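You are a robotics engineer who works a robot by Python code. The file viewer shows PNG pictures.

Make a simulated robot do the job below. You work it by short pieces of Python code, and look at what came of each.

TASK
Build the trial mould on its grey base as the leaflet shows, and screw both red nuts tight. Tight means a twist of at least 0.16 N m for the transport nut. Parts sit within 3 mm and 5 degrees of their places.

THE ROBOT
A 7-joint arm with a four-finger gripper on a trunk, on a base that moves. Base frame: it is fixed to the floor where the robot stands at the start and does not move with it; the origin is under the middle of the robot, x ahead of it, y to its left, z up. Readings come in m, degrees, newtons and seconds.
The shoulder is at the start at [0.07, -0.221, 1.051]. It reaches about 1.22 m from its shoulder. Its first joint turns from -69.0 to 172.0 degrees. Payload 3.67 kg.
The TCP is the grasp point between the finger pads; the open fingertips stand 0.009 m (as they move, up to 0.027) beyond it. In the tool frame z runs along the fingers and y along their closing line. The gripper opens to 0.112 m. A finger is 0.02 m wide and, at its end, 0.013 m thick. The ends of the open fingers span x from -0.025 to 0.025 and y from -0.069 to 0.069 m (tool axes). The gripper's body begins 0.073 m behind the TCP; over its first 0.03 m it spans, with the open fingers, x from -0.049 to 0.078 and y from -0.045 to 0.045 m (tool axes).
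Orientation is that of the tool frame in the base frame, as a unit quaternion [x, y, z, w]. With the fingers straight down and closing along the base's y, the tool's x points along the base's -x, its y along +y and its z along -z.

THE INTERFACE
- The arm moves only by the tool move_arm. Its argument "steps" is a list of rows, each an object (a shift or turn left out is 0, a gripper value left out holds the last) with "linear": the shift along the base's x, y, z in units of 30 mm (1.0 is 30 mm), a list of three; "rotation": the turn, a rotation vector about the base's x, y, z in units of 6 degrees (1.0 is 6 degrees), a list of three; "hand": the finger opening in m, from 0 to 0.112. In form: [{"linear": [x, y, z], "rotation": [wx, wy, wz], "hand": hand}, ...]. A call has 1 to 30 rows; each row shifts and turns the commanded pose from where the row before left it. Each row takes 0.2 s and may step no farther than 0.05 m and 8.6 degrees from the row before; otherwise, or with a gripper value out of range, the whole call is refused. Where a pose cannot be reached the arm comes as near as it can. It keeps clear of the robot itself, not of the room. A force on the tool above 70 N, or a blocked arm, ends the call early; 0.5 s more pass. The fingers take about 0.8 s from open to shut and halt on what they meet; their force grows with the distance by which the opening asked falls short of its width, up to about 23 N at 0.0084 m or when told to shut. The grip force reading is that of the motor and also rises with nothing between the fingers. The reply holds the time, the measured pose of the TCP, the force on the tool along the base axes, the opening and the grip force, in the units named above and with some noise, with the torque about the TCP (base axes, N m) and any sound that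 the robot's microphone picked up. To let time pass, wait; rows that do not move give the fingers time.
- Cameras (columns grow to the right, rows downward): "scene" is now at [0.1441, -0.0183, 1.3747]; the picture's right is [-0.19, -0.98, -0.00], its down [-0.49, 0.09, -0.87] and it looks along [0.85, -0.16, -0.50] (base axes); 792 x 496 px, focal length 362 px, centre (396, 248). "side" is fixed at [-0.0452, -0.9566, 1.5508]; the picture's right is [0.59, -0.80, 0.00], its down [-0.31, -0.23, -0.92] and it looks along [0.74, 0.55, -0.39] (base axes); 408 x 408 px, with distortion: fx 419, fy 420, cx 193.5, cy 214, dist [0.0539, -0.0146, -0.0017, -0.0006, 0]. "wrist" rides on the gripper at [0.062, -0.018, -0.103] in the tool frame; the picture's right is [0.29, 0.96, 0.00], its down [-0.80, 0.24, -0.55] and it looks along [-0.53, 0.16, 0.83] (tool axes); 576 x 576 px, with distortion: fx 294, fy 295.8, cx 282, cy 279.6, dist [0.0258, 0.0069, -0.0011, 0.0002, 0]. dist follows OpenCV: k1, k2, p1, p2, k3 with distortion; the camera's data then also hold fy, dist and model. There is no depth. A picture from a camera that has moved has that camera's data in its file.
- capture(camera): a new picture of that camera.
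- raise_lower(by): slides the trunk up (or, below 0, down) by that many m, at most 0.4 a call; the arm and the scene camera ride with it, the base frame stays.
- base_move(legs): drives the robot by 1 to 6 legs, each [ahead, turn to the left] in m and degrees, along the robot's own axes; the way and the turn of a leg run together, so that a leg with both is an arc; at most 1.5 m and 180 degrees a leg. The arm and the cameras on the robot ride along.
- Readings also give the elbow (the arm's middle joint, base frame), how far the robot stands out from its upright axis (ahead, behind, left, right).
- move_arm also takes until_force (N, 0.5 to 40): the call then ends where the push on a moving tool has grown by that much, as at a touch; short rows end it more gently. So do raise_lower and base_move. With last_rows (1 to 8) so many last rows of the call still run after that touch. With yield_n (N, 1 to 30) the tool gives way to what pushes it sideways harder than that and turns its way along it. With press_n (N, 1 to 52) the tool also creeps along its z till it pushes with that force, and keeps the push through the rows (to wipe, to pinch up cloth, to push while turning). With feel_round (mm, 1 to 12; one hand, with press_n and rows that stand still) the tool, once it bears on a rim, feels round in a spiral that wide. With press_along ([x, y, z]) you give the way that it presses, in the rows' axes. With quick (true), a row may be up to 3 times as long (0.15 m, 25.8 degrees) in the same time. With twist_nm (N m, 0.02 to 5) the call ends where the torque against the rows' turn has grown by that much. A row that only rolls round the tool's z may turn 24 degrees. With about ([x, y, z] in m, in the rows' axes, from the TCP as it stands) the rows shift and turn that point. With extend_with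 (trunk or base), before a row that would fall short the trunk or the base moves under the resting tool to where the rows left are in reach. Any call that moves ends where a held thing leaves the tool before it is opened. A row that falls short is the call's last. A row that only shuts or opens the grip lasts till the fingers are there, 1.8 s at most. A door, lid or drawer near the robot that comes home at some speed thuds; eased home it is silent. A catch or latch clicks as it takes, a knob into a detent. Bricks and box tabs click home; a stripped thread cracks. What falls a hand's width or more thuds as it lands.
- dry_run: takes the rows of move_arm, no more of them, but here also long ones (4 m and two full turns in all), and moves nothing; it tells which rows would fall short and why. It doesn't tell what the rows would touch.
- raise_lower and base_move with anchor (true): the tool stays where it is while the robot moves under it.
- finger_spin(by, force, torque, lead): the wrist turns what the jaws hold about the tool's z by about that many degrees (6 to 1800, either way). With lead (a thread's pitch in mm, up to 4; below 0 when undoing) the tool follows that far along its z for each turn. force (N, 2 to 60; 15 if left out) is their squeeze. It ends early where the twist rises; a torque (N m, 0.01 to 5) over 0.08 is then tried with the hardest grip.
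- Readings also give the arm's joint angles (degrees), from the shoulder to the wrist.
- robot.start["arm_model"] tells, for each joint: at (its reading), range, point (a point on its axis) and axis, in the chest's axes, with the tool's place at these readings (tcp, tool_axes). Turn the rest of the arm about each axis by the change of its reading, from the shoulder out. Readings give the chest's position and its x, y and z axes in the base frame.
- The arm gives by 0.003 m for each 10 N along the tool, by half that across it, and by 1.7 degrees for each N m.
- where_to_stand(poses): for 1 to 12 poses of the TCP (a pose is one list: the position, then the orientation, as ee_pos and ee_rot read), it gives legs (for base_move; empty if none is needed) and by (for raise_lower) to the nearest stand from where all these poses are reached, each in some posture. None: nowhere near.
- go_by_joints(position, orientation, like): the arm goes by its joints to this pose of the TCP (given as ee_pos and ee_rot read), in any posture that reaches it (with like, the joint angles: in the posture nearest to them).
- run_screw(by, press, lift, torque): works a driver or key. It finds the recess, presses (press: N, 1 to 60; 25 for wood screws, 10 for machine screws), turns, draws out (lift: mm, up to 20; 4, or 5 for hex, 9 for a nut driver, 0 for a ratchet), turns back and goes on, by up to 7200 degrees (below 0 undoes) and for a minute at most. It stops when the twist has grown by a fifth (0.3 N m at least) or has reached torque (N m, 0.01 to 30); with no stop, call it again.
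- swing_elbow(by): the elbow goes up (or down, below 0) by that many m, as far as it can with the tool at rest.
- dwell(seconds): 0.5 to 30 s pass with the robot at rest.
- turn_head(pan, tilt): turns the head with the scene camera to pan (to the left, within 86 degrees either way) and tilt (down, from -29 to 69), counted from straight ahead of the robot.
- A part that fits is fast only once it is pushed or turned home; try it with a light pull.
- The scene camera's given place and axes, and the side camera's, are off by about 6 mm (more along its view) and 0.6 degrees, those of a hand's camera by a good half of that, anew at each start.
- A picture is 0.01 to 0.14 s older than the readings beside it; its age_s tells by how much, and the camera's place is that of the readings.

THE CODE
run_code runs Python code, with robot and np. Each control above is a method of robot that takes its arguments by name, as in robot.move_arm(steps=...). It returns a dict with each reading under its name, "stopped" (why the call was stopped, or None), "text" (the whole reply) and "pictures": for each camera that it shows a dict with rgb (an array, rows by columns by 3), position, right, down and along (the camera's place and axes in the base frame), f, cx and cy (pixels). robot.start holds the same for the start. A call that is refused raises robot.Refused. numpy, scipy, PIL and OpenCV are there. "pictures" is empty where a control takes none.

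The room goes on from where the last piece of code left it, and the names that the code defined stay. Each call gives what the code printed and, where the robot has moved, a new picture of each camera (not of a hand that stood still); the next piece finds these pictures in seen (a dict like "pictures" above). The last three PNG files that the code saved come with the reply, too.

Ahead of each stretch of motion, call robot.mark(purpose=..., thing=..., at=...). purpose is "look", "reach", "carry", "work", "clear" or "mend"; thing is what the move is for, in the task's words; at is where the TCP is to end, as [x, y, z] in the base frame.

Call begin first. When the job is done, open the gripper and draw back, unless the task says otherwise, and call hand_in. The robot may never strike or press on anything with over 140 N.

Request:
begin()

```text
The code runs in /workdir/runs/start0.
time_s: 0.0
ee_pos: [0.6208, 0.1372, 1.175]
ee_rot: [0.0, 1.0, -0.001, 0.0]
ft_force: [0.0, 0.5, -0.5]
wrist_torque: [-0.01, 0.01, -0.01]
opening: 0.112
gripper_force: 0.0
joint angles: [162.5, -6.6, 35.5, 92.8, -5.2, -69.3, 37.6]
elbow: [0.2562, -0.1384, 1.5328]
trunk travel left (down, up): [-0.499, 0.341]
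robot x, y, heading: [0.0004, 0.0008, 0.2]
stands out: [0.685, 0.28, 0.3, 0.3]
chest position: [0.0007, 0.0004, 1.0501]
chest axes: [[1.0, 0.0, -0.0001], [0.0, 1.0, 0.0001], [0.0001, -0.0001, 1.0]]
head pan, tilt: [-10.9, 29.7]
at 0 s; pictures: scene, wrist, side
```

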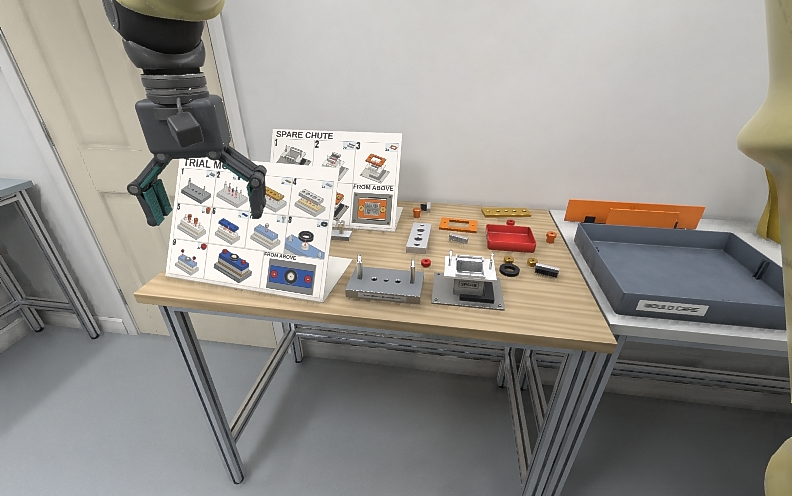

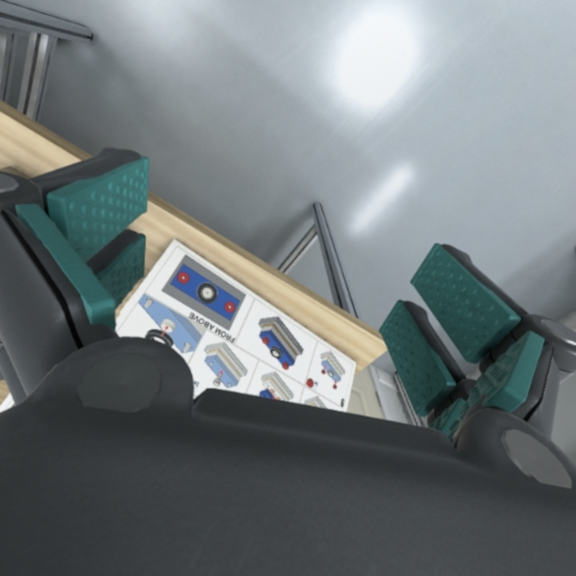

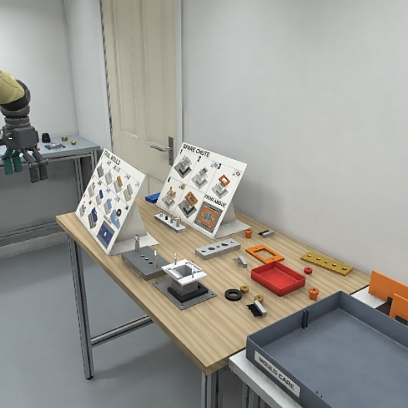

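```python
from PIL import Image
import cv2
print(robot.start.keys())
print(robot.start['arm_model'])
for k,p in robot.start['pictures'].items():
    print(k,{a:(b if a!='rgb' else b.shape) for a,b in p.items()})
def crop(p,box,s,name):
    im=Image.fromarray(p['rgb'] if isinstance(p,dict) else p).crop(box)
    im=im.resize((int(im.width*s),int(im.height*s)),Image.BICUBIC); im.save(name)
S=robot.start['pictures']
crop(S['scene'],(155,140,355,310),6,'a.png')
crop(S['scene'],(320,180,580,320),5,'b.png')
crop(S['side'],(60,130,360,340),4,'c.png')
```

```text
dict_keys(['stopped', 'text', 'time_s', 'ee_pos', 'ee_rot', 'ft_force', 'wrist_torque', 'opening', 'gripper_force', 'joint angles', 'elbow', 'trunk travel left (down, up)', 'robot x, y, heading', 'stands out', 'chest position', 'chest axes', 'head pan, tilt', 'pictures', 'arm_model'])
{'at': [162.52, -6.6, 35.54, 92.76, -5.24, -69.3, 37.63], 'range': [[-66.0, 170.0], [-23.0, 147.0], [-147.0, 147.0], [2.0, 144.0], [-164.0, 164.0], [-115.0, 115.0], [-172.0, 172.0]], 'point': [[0.0699, -0.1361, 0.0001], [0.0699, -0.2214, 0.0001], [0.1164, -0.2034, 0.1479], [0.2526, -0.1405, 0.4816], [0.3786, -0.0475, 0.4614], [0.6204, 0.1389, 0.346], [0.6204, 0.1389, 0.291]], 'axis': [[0.0, -1.0, 0.0001], [0.9539, 0.0, -0.3002], [0.2983, 0.115, 0.9475], [-0.5826, 0.8083, 0.0853], [0.7408, 0.5712, -0.3534], [0.6107, -0.7919, 0.0002], [0.0002, -0.0001, -1.0]], 'slides': [False, False, False, False, False, False, False], 'tcp': [0.6205, 0.1389, 0.1245], 'tool_axes': [[-1.0, -0.0001, -0.0002], [-0.0001, 1.0, -0.0001], [0.0002, -0.0001, -1.0]]}
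scene {'position': array([ 0.1441, -0.0183,  1.3747]), 'right': array([-1.898e-01, -9.818e-01, -1.000e-04]), 'down': array([-0.4871,  0.0942, -0.8683]), 'along': array([ 0.8525, -0.1648, -0.4961]), 'f': 362.2, 'cx': 396.0, 'cy': 248.0, 'age_s': 0.124, 'rgb': (496, 792, 3)}
wrist {'position': array([0.5585, 0.1216, 1.2775]), 'right': array([-0.2874,  0.9578, -0.0013]), 'down': array([0.7981, 0.2402, 0.5525]), 'along': array([ 0.5295,  0.1579, -0.8335]), 'f': 294.0, 'cx': 282.0, 'cy': 279.6, 'fy': 295.8, 'dist': array([ 0.0258,  0.0069, -0.0011,  0.0002,  0.    ]), 'model': 'radial', 'age_s': 0.122, 'rgb': (576, 576, 3)}
side {'position': array([-0.0452, -0.9566,  1.5508]), 'right': array([ 0.5937, -0.8047,  0.    ]), 'down': array([-0.3122, -0.2303, -0.9217]), 'along': array([ 0.7417,  0.5472, -0.3879]), 'f': 419.0, 'cx': 193.5, 'cy': 214.0, 'fy': 420.0, 'dist': array([ 0.0539, -0.0146, -0.0017, -0.0006,  0.    ]), 'model': 'radial', 'age_s': 0.114, 'rgb': (408, 408, 3)}
at 0 s; pictures: a.png, b.png, c.png
```

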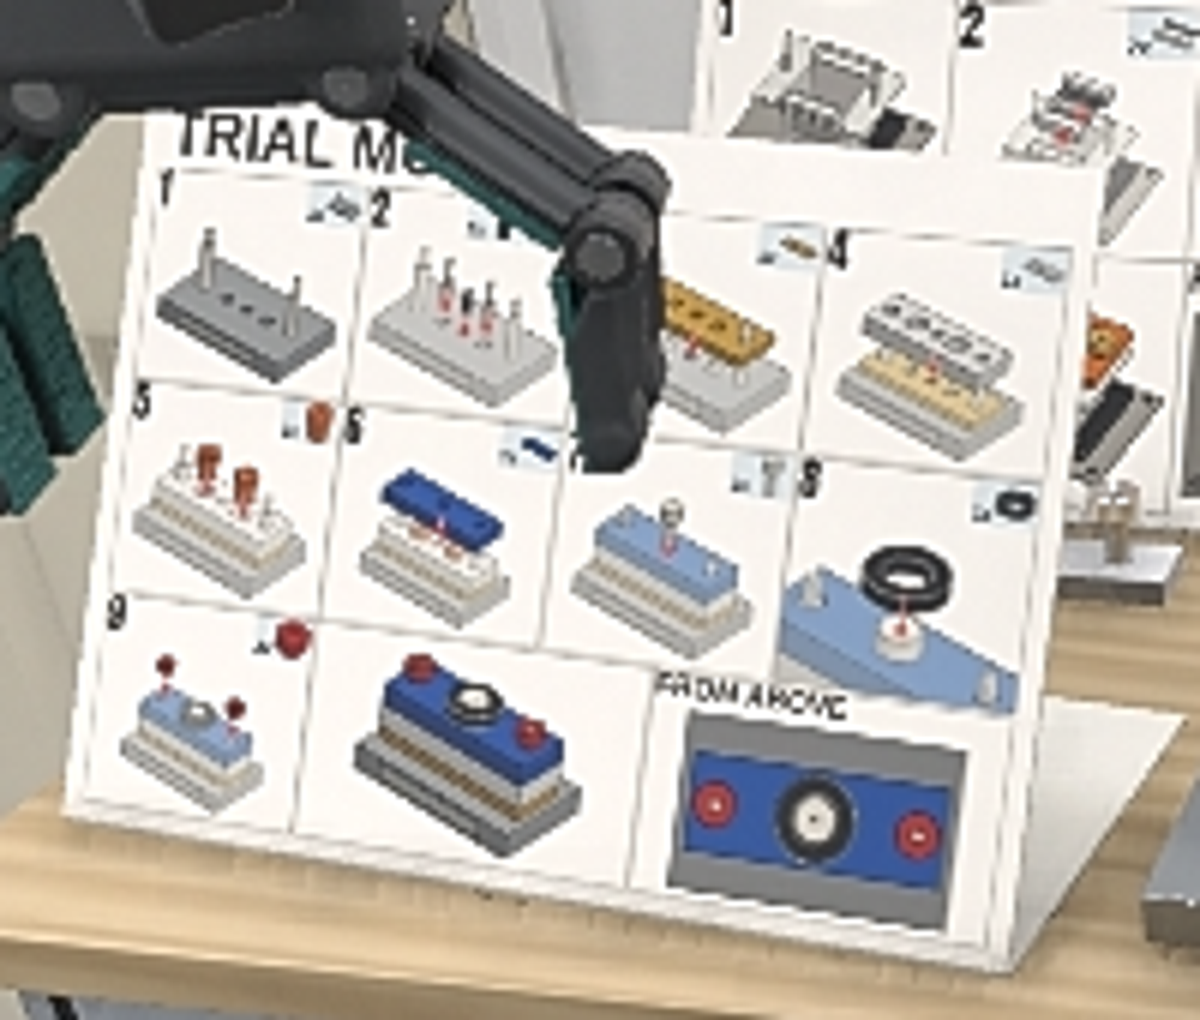

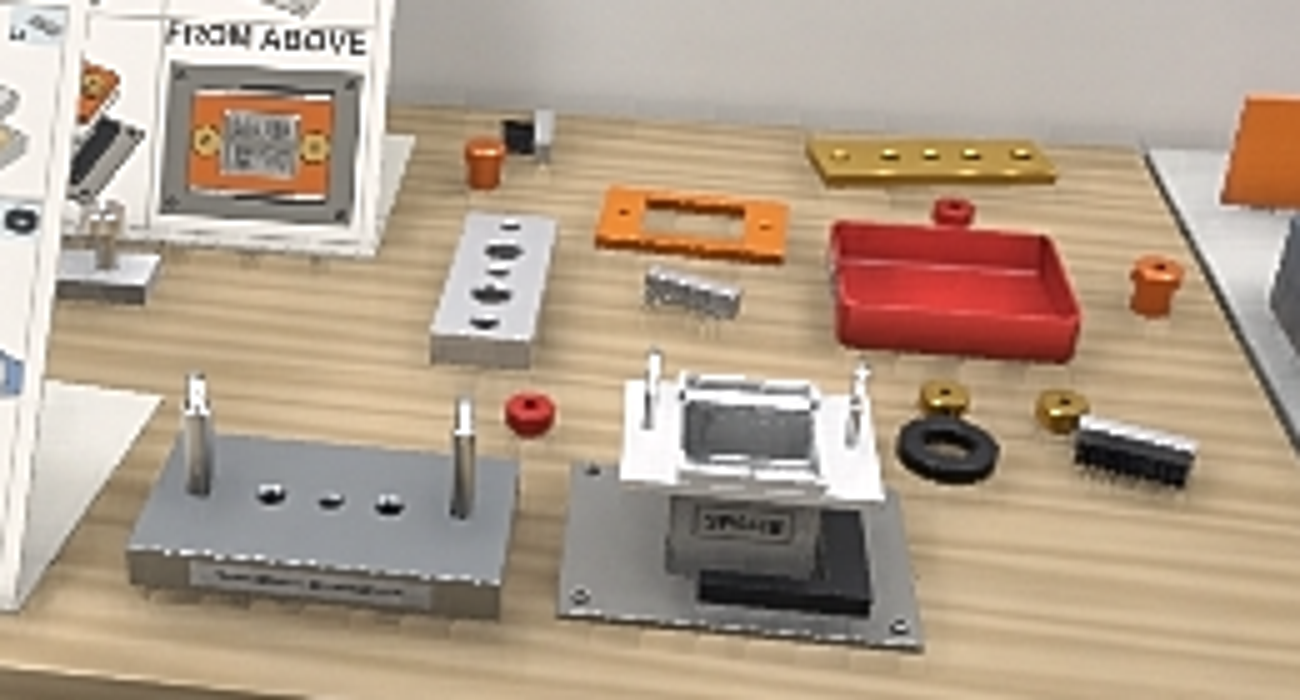

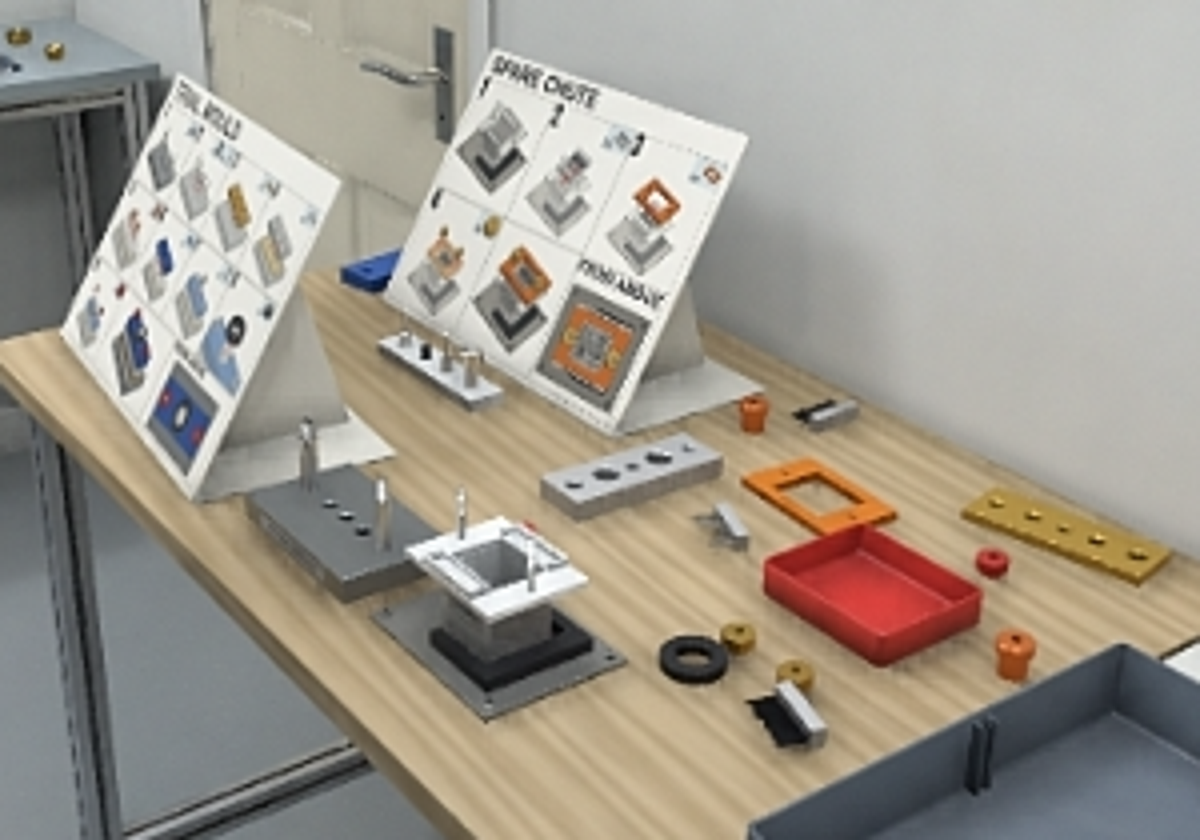

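```python
from scipy.spatial.transform import Rotation as Rot
np.set_printoptions(precision=4,suppress=True,linewidth=160)
def camR(p):
    M=np.array([p['right'],p['down'],p['along']],float).T
    u,_,vt=np.linalg.svd(M); return u@vt
def Kd(p):
    return np.array([[p['f'],0,p['cx']],[0,p.get('fy',p['f']),p['cy']],[0,0,1.]]), np.array(p.get('dist',np.zeros(5)),float)
def ray(p,uv):
    K,d=Kd(p)
    n=cv2.undistortPoints(np.array([[uv]],float),K,d)[0,0]
    v=camR(p)@np.array([n[0],n[1],1]); return np.array(p['position'],float),v/np.linalg.norm(v)
def onz(p,uv,z):
    o,v=ray(p,uv); return o+v*(z-o[2])/v[2]
def proj(p,X):
    K,d=Kd(p); X=np.atleast_2d(np.array(X,float))
    Xc=(X-np.array(p['position']))@camR(p)
    return cv2.projectPoints(Xc,np.zeros(3),np.zeros(3),K,d)[0][:,0]
def tri(*obs):
    A=np.zeros((3,3));b=np.zeros(3);rs=[]
    for p,uv in obs:
        o,v=ray(p,uv);M=np.eye(3)-np.outer(v,v);A+=M;b+=M@o;rs.append((o,M))
    X=np.linalg.solve(A,b)
    return X,[round(float(np.linalg.norm(M@(X-o))),4) for o,M in rs]
def avg(cam,n=6):
    ps=[robot.capture(camera=cam)['pictures'][cam] for i in range(n)]
    p=dict(ps[-1]); p['rgb']=np.mean([q['rgb'].astype(float) for q in ps],0).round().astype(np.uint8)
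    for k in ('position','right','down','along'): p[k]=np.mean([q[k] for q in ps],0)
    return p
sc=lambda x,y:(320+x/5,180+y/5)
sd=lambda x,y:(60+x/4,130+y/4)
pts={'postL':((197,375),(307,420)),'postR':((464,398),(381,480)),'holeM':((331,501),(346,516)),'nut2':((953,208),(992,558)),'bush1':((485,148),(753,402)),'bush2':((1157,267),(1015,640)),'ring':((948,443),(693,653)),'brass':((931,155),(1064,528)),'grey':((498,272),(632,466)),'pin':((108,208),(472,355))}
for k,(a,b) in pts.items(): print(k,tri((S['scene'],sc(*a)),(S['side'],sd(*b))))
print('corner',tri((S['scene'],(135,293)),(S['side'],(56,216))))
print('corner',tri((S['scene'],(616,344)),(S['side'],(207,367))))
print('leaflet TR',tri((S['scene'],(339,168)),(S['side'],(145.5,175.5))))
print('leaflet BR',tri((S['scene'],(323,302)),(S['side'],(108,255))))
print('leaflet BL',tri((S['scene'],(165,276)),(S['side'],(75,213))))
print('leaflet2 TR',tri((S['scene'],(403,133)),(S['side'],(247,164))))
print('leaflet2 TL',tri((S['scene'],(272,129)),(S['side'],(184,142))))
print('leaflet2 BR',tri((S['scene'],(395,231)),(S['side'],(213,238.5))))
A0={c:avg(c,6) for c in ('scene','side','wrist')}
crop(A0['scene'],(155,140,355,310),6,'a.png')
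crop(A0['wrist'],(100,230,380,420),4,'b.png')
crop(A0['side'],(130,180,210,245),14,'c.png')
```

```text
postL (array([ 0.8438, -0.0702,  0.956 ]), [0.0022, 0.0022])
postR (array([ 0.8054, -0.1844,  0.9531]), [0.0027, 0.0027])
holeM (array([ 0.8246, -0.127 ,  0.8934]), [0.0018, 0.0018])
nut2 (array([ 1.0849, -0.5663,  0.883 ]), [0.0001, 0.0001])
bush1 (array([ 1.1951, -0.291 ,  0.8991]), [0.0002, 0.0002])
bush2 (array([ 0.9651, -0.6307,  0.896 ]), [0.0001, 0.0001])
ring (array([ 0.841 , -0.444 ,  0.8776]), [0.0002, 0.0002])
brass (array([ 1.1691, -0.5925,  0.8803]), [0.0001, 0.0001])
grey (array([ 1.0401, -0.261 ,  0.8896]), [0.0012, 0.0012])
pin (array([ 1.0943, -0.0438,  0.9216]), [0.004, 0.004])
corner (array([0.8948, 0.4309, 0.8813]), [0.0045, 0.0045])
corner (array([ 0.5735, -0.5384,  0.8614]), [0.0003, 0.0003])
leaflet TR (array([ 0.9268, -0.0431,  1.1324]), [0.0016, 0.0016])
leaflet BR (array([0.7929, 0.0191, 0.8757]), [0.0023, 0.0023])
leaflet BL (array([0.9555, 0.3886, 0.883 ]), [0.0029, 0.0029])
leaflet2 TR (array([ 1.2333, -0.2503,  1.1348]), [0.0006, 0.0006])
leaflet2 TL (array([1.3746, 0.1419, 1.1332]), [0.0007, 0.0007])
leaflet2 BR (array([ 1.0999, -0.2   ,  0.8776]), [0.0002, 0.0002])
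at 0 s; pictures: a.png, b.png, c.png
```

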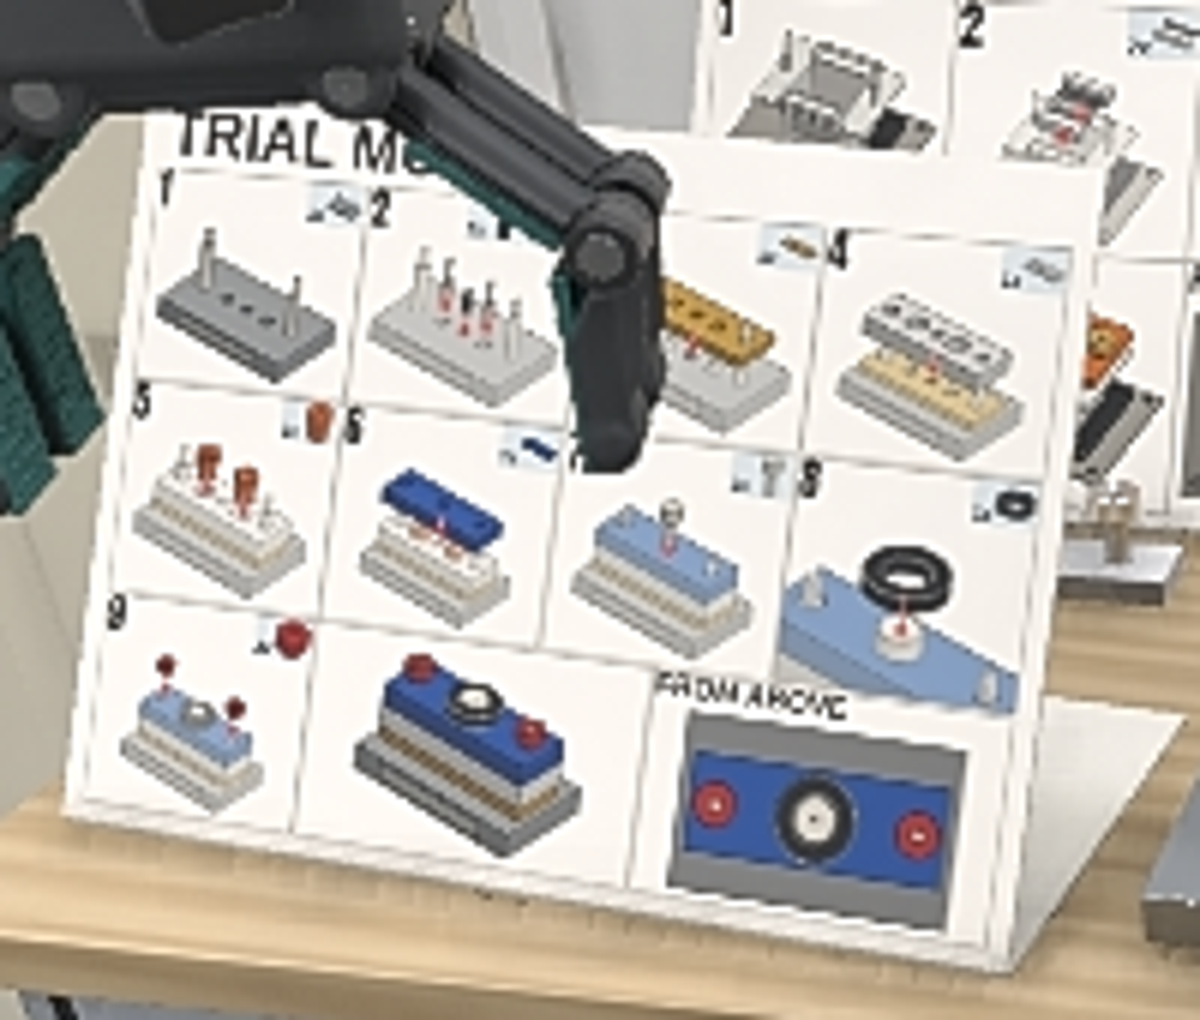

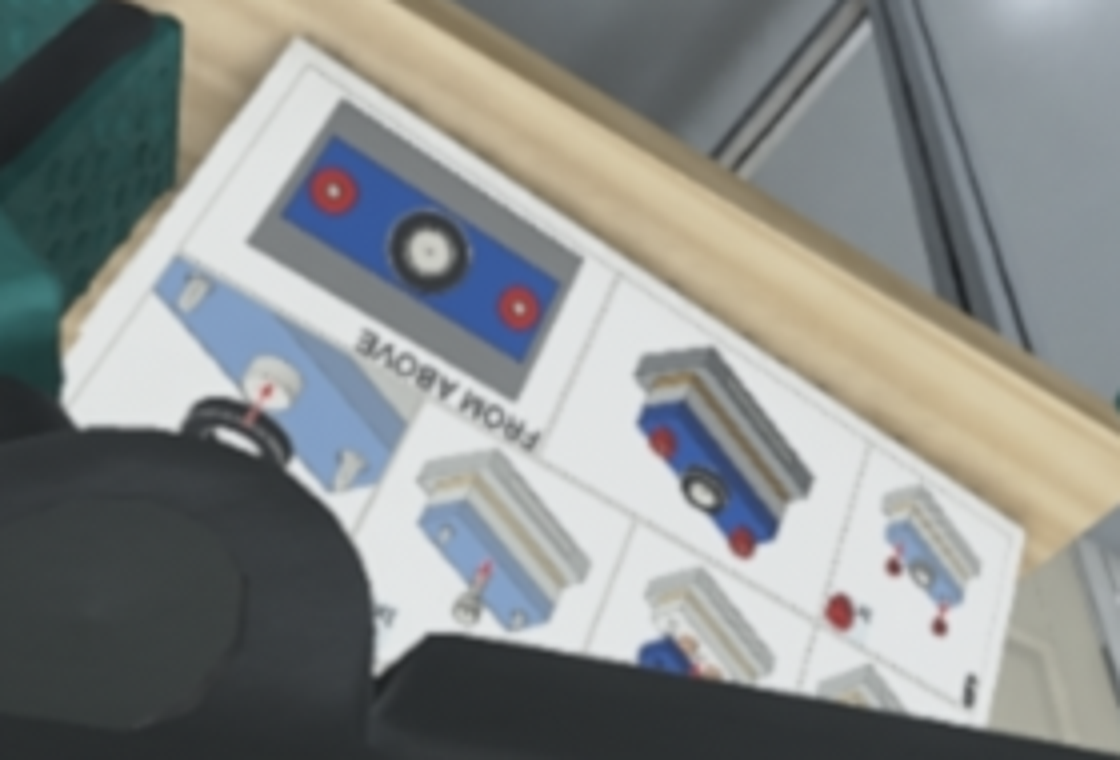

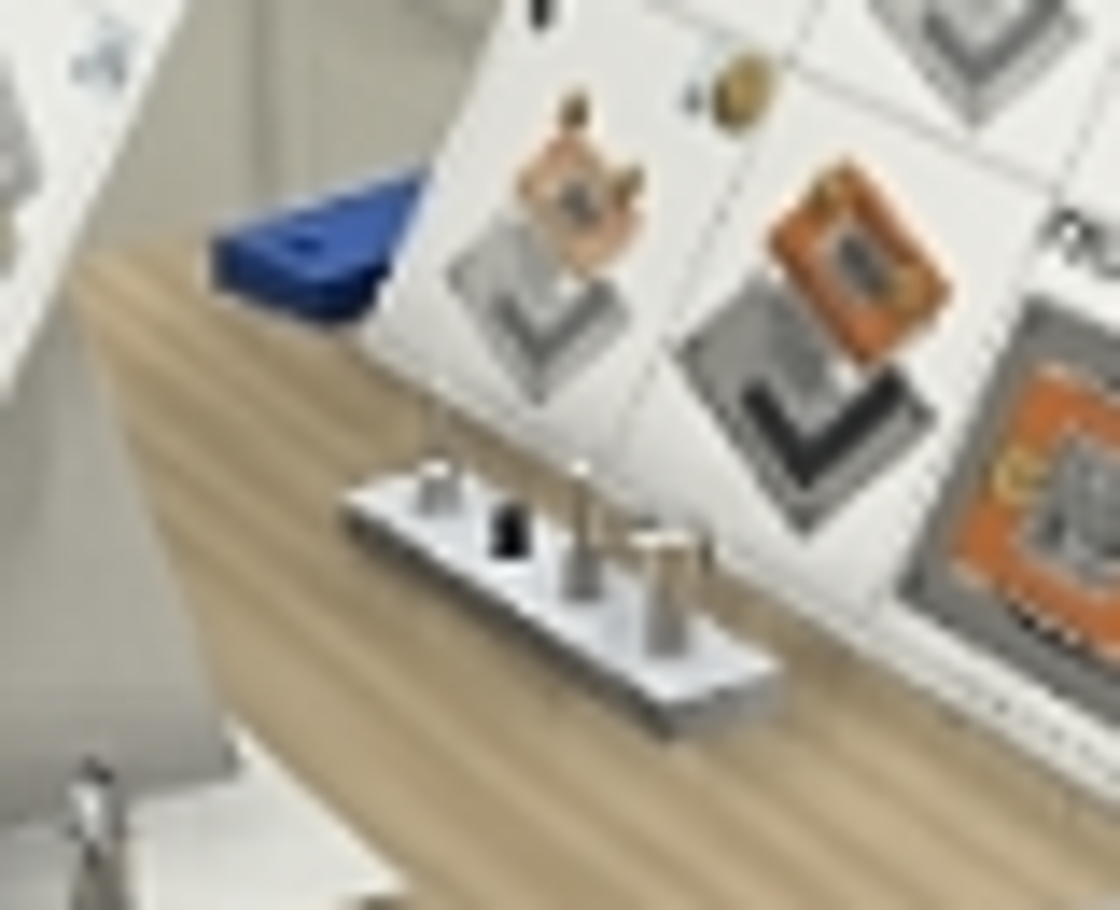

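```python
TH=np.radians(-18.5)
U=np.array([np.cos(TH),np.sin(TH),0]);V=np.array([-np.sin(TH),np.cos(TH),0]);Z=np.array([0,0,1.])
def uv(X): return np.array([X@U,X@V,X[2]])
def xyz(u,v,z): return u*U+v*V+z*Z
s2=lambda x,y:(130+x/14,180+y/14)
for n,px,z in [('blueA',(215,240),.888),('blueB',(335,288),.888),('blueC',(420,175),.888),('bluehole',(308,243),.888),('p1',(438,505),.882),('p2',(510,548),.882),('p3',(583,593),.882),('p4',(668,648),.882)]:
    X=onz(A0['side'],s2(*px),z);print(n,X,uv(X))
def ortho(p,c,ex,ey,w,h,res):
    jj,ii=np.meshgrid(np.arange(w),np.arange(h))
    X=np.array(c)+((jj-w/2)*res)[...,None]*np.array(ex)+((ii-h/2)*res)[...,None]*np.array(ey)
    K,d=Kd(p);Xc=(X.reshape(-1,3)-p['position'])@camR(p)
    x=Xc[:,0]/Xc[:,2];y=Xc[:,1]/Xc[:,2];r2=x*x+y*y
    g=1+d[0]*r2+d[1]*r2**2
    xd=x*g+2*d[2]*x*y+d[3]*(r2+2*x*x);yd=y*g+d[2]*(r2+2*y*y)+2*d[3]*x*y
    mx=(K[0,0]*xd+K[0,2]);my=(K[1,1]*yd+K[1,2]);mx[Xc[:,2]<=0]=-10
    return cv2.remap(p['rgb'],mx.reshape(h,w).astype(np.float32),my.reshape(h,w).astype(np.float32),cv2.INTER_CUBIC)
Image.fromarray(ortho(A0['side'],xyz(1.03,0.2,.875),-V,-U,1200,760,.001)).save('a.png')
crop(A0['wrist'],(0,120,576,480),2.4,'b.png')
AM=robot.start['arm_model']
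def fk(q,chest=np.zeros(3),Rc=np.eye(3)):
    R=np.eye(3);t=np.zeros(3);P=[]
    for i in range(7):
        a=np.array(AM['axis'][i]);p=np.array(AM['point'][i])
        P.append(R@p+t)
        Ri=Rot.from_rotvec(a/np.linalg.norm(a)*np.radians(q[i]-AM['at'][i])).as_matrix()
        t=t+R@(p-Ri@p);R=R@Ri
    T=R@np.array(AM['tcp'])+t;Rt=R@np.array(AM['tool_axes']).T
    return Rc@T+chest,Rc@Rt,np.array(P)@Rc.T+chest
def Rdown(yaw): return Rot.from_euler('z',yaw,degrees=True)*Rot.from_quat([0,1,0,0])
poses=[list(xyz(*a))+list(Rdown(y).as_quat()) for a,y in [((.822,.141,.9),-18.5),((.822,.141,1.0),71.5),((1.296,-.191,.885),71.5),((1.17,.64,.885),-18.5),((1.17,.64,1.2),-18.5),((1.115,-.292,.89),-18.5),((1.05,.42,.9),-18.5)]]
print(robot.where_to_stand(poses=[[float(x) for x in p] for p in poses]))
for px in [(238,483),(527,495),(300,362)]: print(uv(onz(S['scene'],px,0)))
```

```text
blueA [1.2503 0.2685 0.888 ] [1.1005 0.6514 0.888 ]
blueB [1.2409 0.2091 0.888 ] [1.1105 0.592  0.888 ]
blueC [1.3361 0.2556 0.888 ] [1.186  0.6663 0.888 ]
bluehole [1.2661 0.2427 0.888 ] [1.1236 0.6319 0.888 ]
p1 [1.1383 0.0793 0.882 ] [1.0543 0.4364 0.882 ]
p2 [1.1267 0.0425 0.882 ] [1.055  0.3978 0.882 ]
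p3 [1.1146 0.0058 0.882 ] [1.0552 0.3591 0.882 ]
p4 [ 1.0996 -0.0365  0.882 ] [1.0544 0.3143 0.882 ]
{'stopped': None, 'text': 'legs: [[0.0, 20.6], [0.6408, 0.0], [0.0, -5.6]]\nby: -0.3', 'legs': [[0.0, 20.6], [0.6408, 0.0], [0.0, -5.6]], 'by': -0.3, 'pictures': {}}
[0.7708 0.6828 0.    ]
[ 0.8662 -0.3364  0.    ]
[1.3415 0.6653 0.    ]
at 0 s; pictures: scene, wrist, side, a.png, b.png
```

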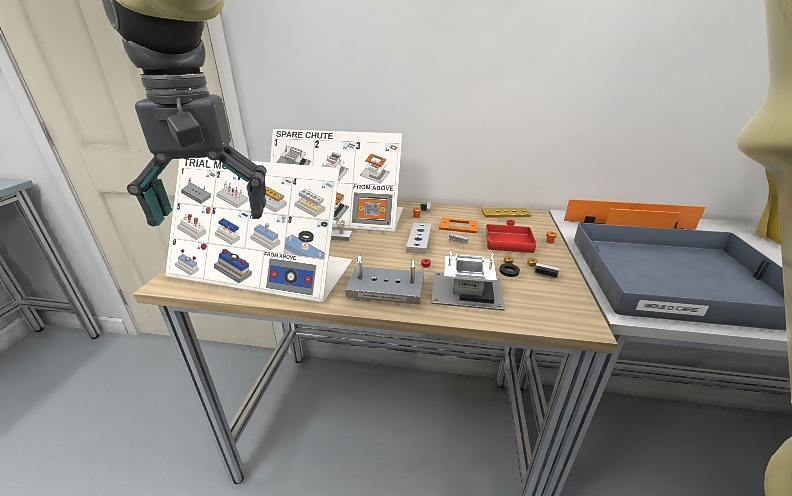

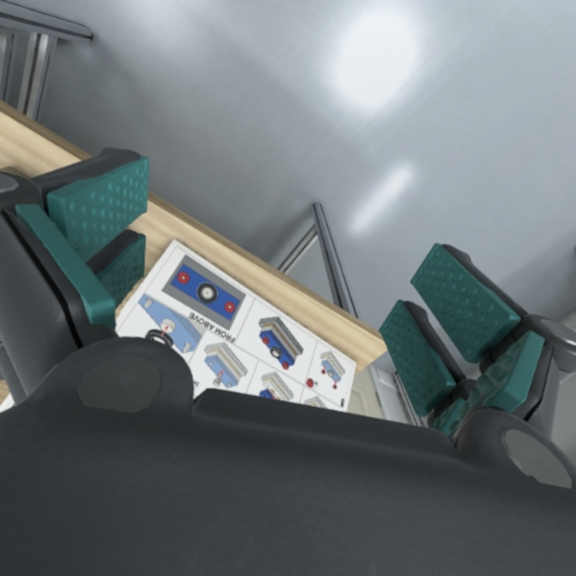

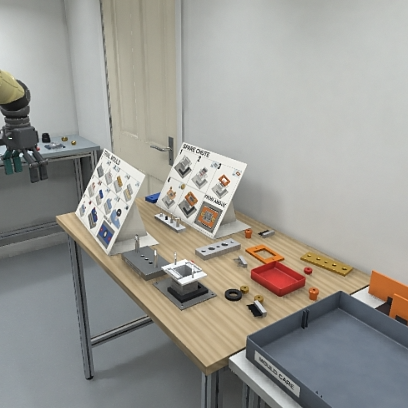

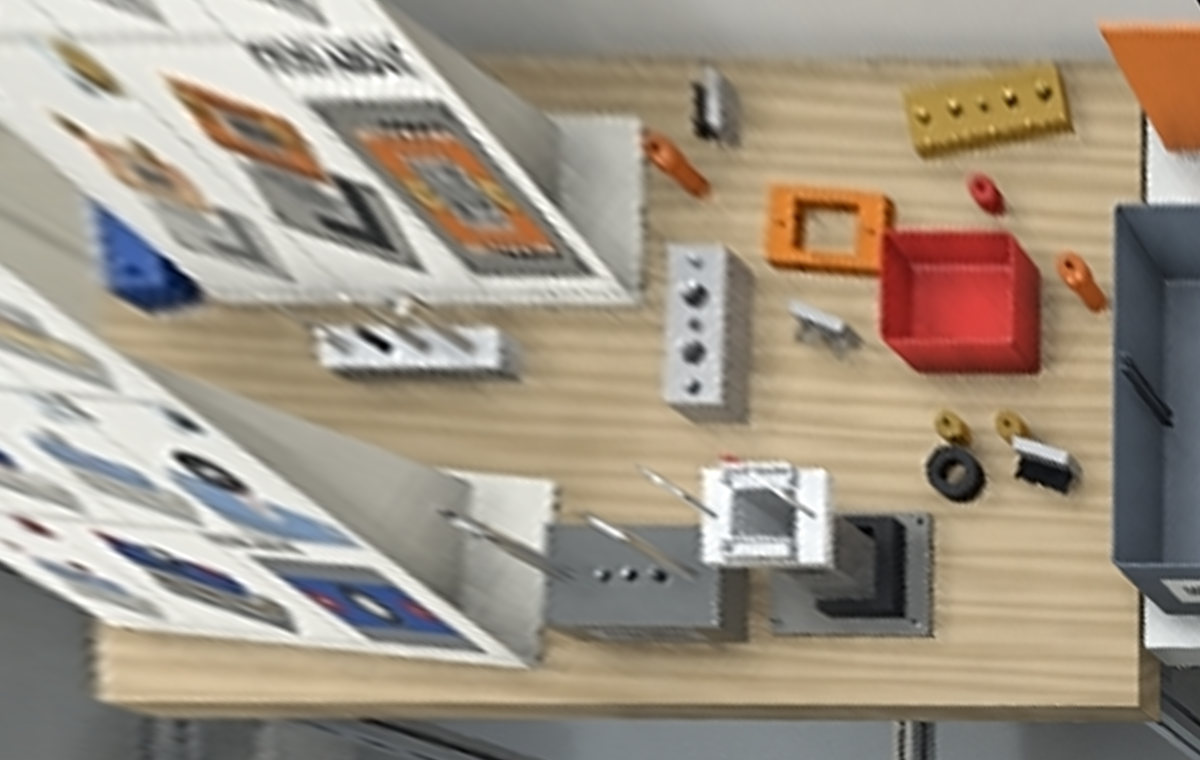

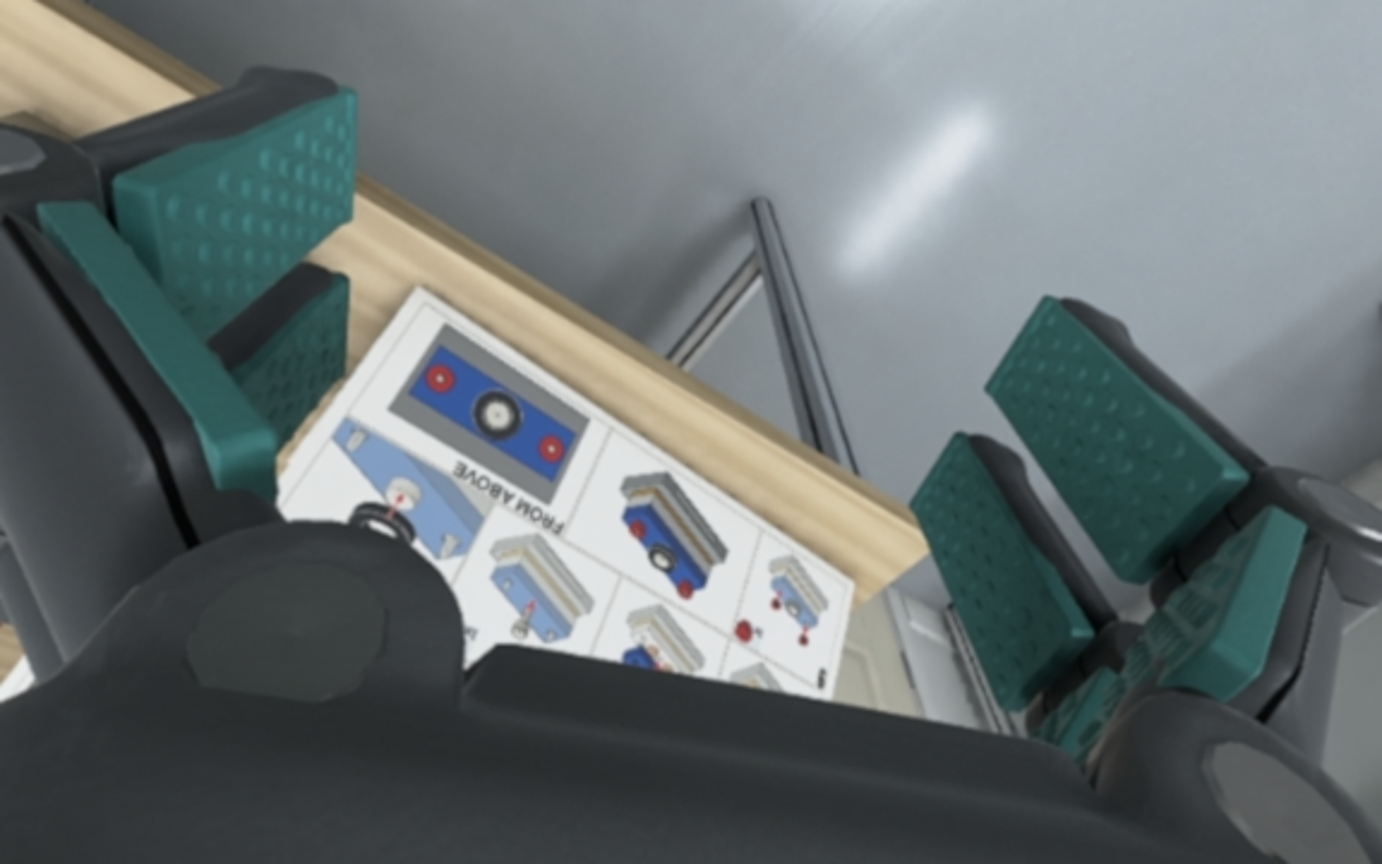

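```python
robot.mark(purpose="reach",thing="trial mould parts on the table",at=[1.017,0.325,1.175])
r=robot.base_move(legs=[[0.15,38],[0.15,0],[0.15,-38]])
print(r['text'])
A1={c:avg(c,5) for c in ('scene','wrist')}
crop(A1['scene'],(150,150,500,450),3.5,'a.png')
```

```text
time_s: 5.2
ee_pos: [1.0185, 0.3304, 1.1728]
ee_rot: [-0.002, 1.0, 0.0, -0.001]
ft_force: [-0.4, -0.2, 0.0]
wrist_torque: [0.0, 0.0, 0.01]
opening: 0.112
gripper_force: 0.0
joint angles: [162.5, -6.6, 35.5, 92.8, -5.2, -69.3, 37.6]
elbow: [0.6512, 0.0515, 1.5319]
trunk travel left (down, up): [-0.499, 0.341]
robot x, y, heading: [0.3941, 0.1943, 0.1]
stands out: [0.685, 0.28, 0.3, 0.3]
chest position: [0.3988, 0.1887, 1.0506]
chest axes: [[1.0, 0.0037, -0.0005], [-0.0037, 1.0, 0.0005], [0.0005, -0.0005, 1.0]]
head pan, tilt: [-10.9, 29.7]
at 5 s; pictures: scene, wrist, side, a.png
```

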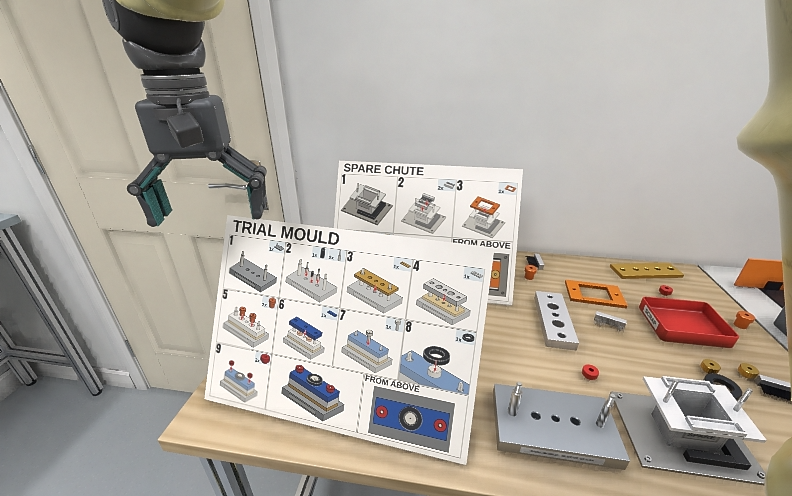

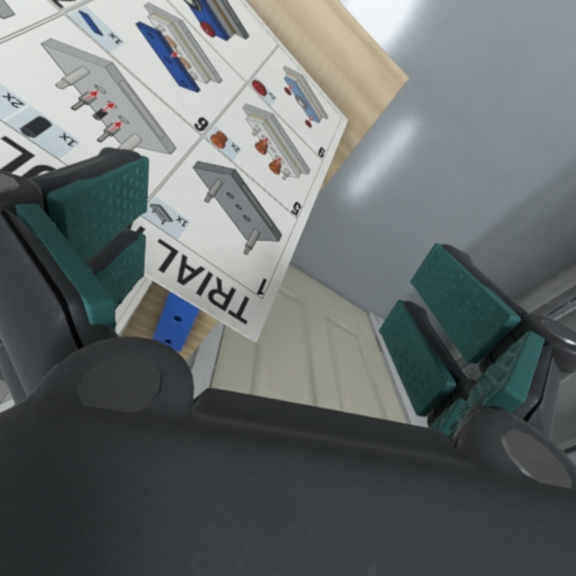

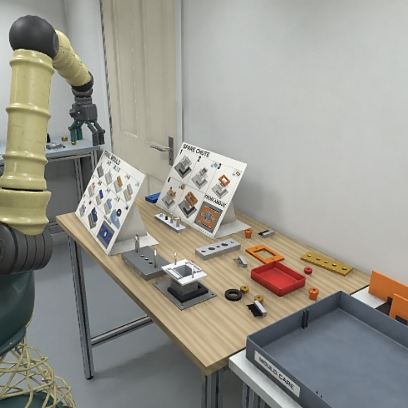

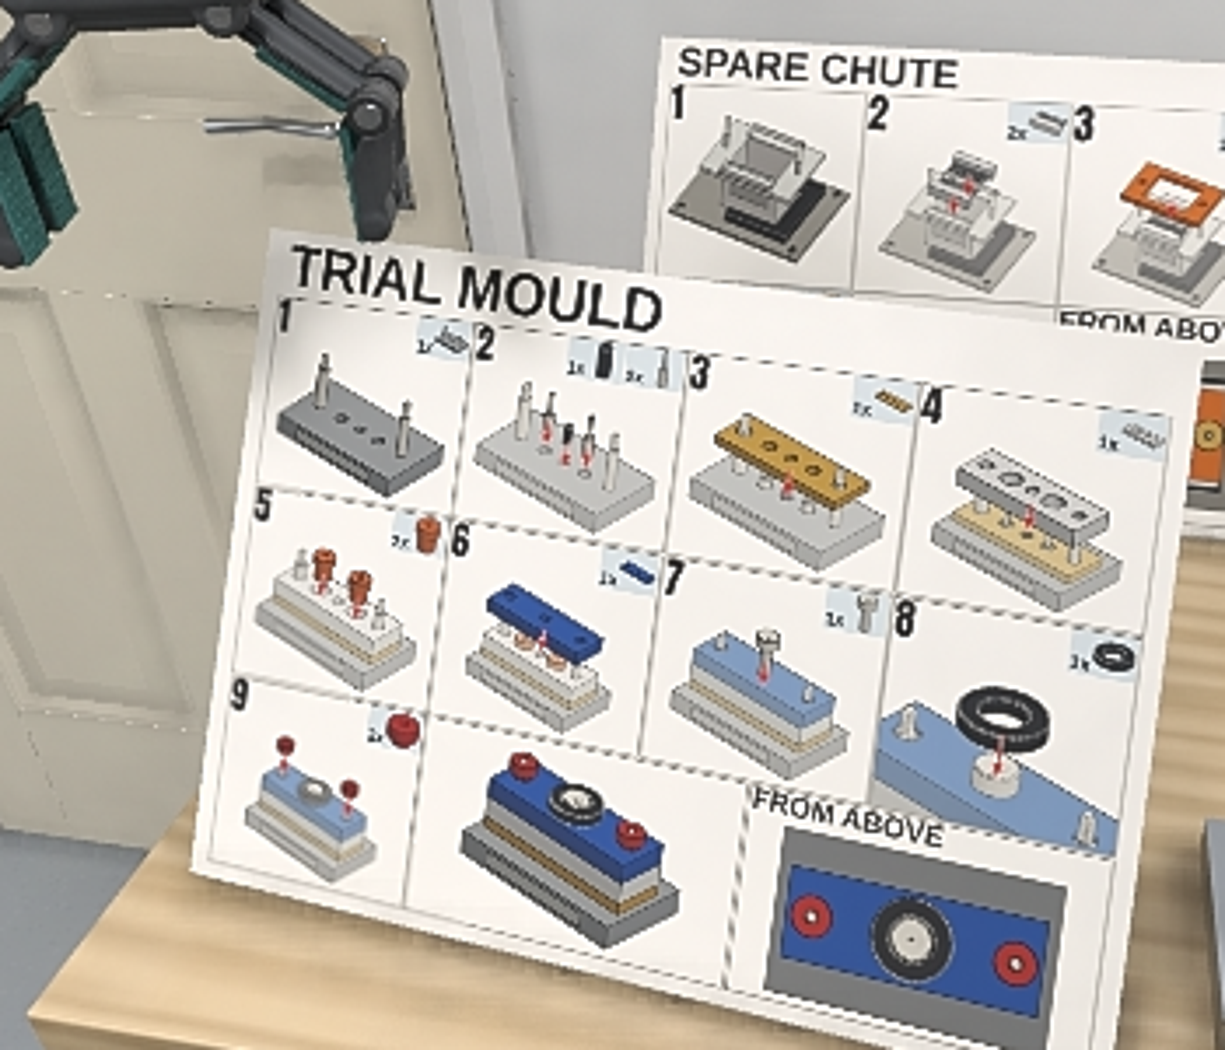

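```python
im=Image.fromarray(A1['wrist']['rgb']).crop((0,0,360,360)).resize((1260,1260),Image.BICUBIC).rotate(215,Image.BICUBIC);im.save('a.png')
crop(A1['scene'],(480,350,650,480),7,'b.png')
crop(A1['scene'],(500,240,780,370),5,'c.png')
```

```text
at 5 s; pictures: a.png, b.png, c.png
```

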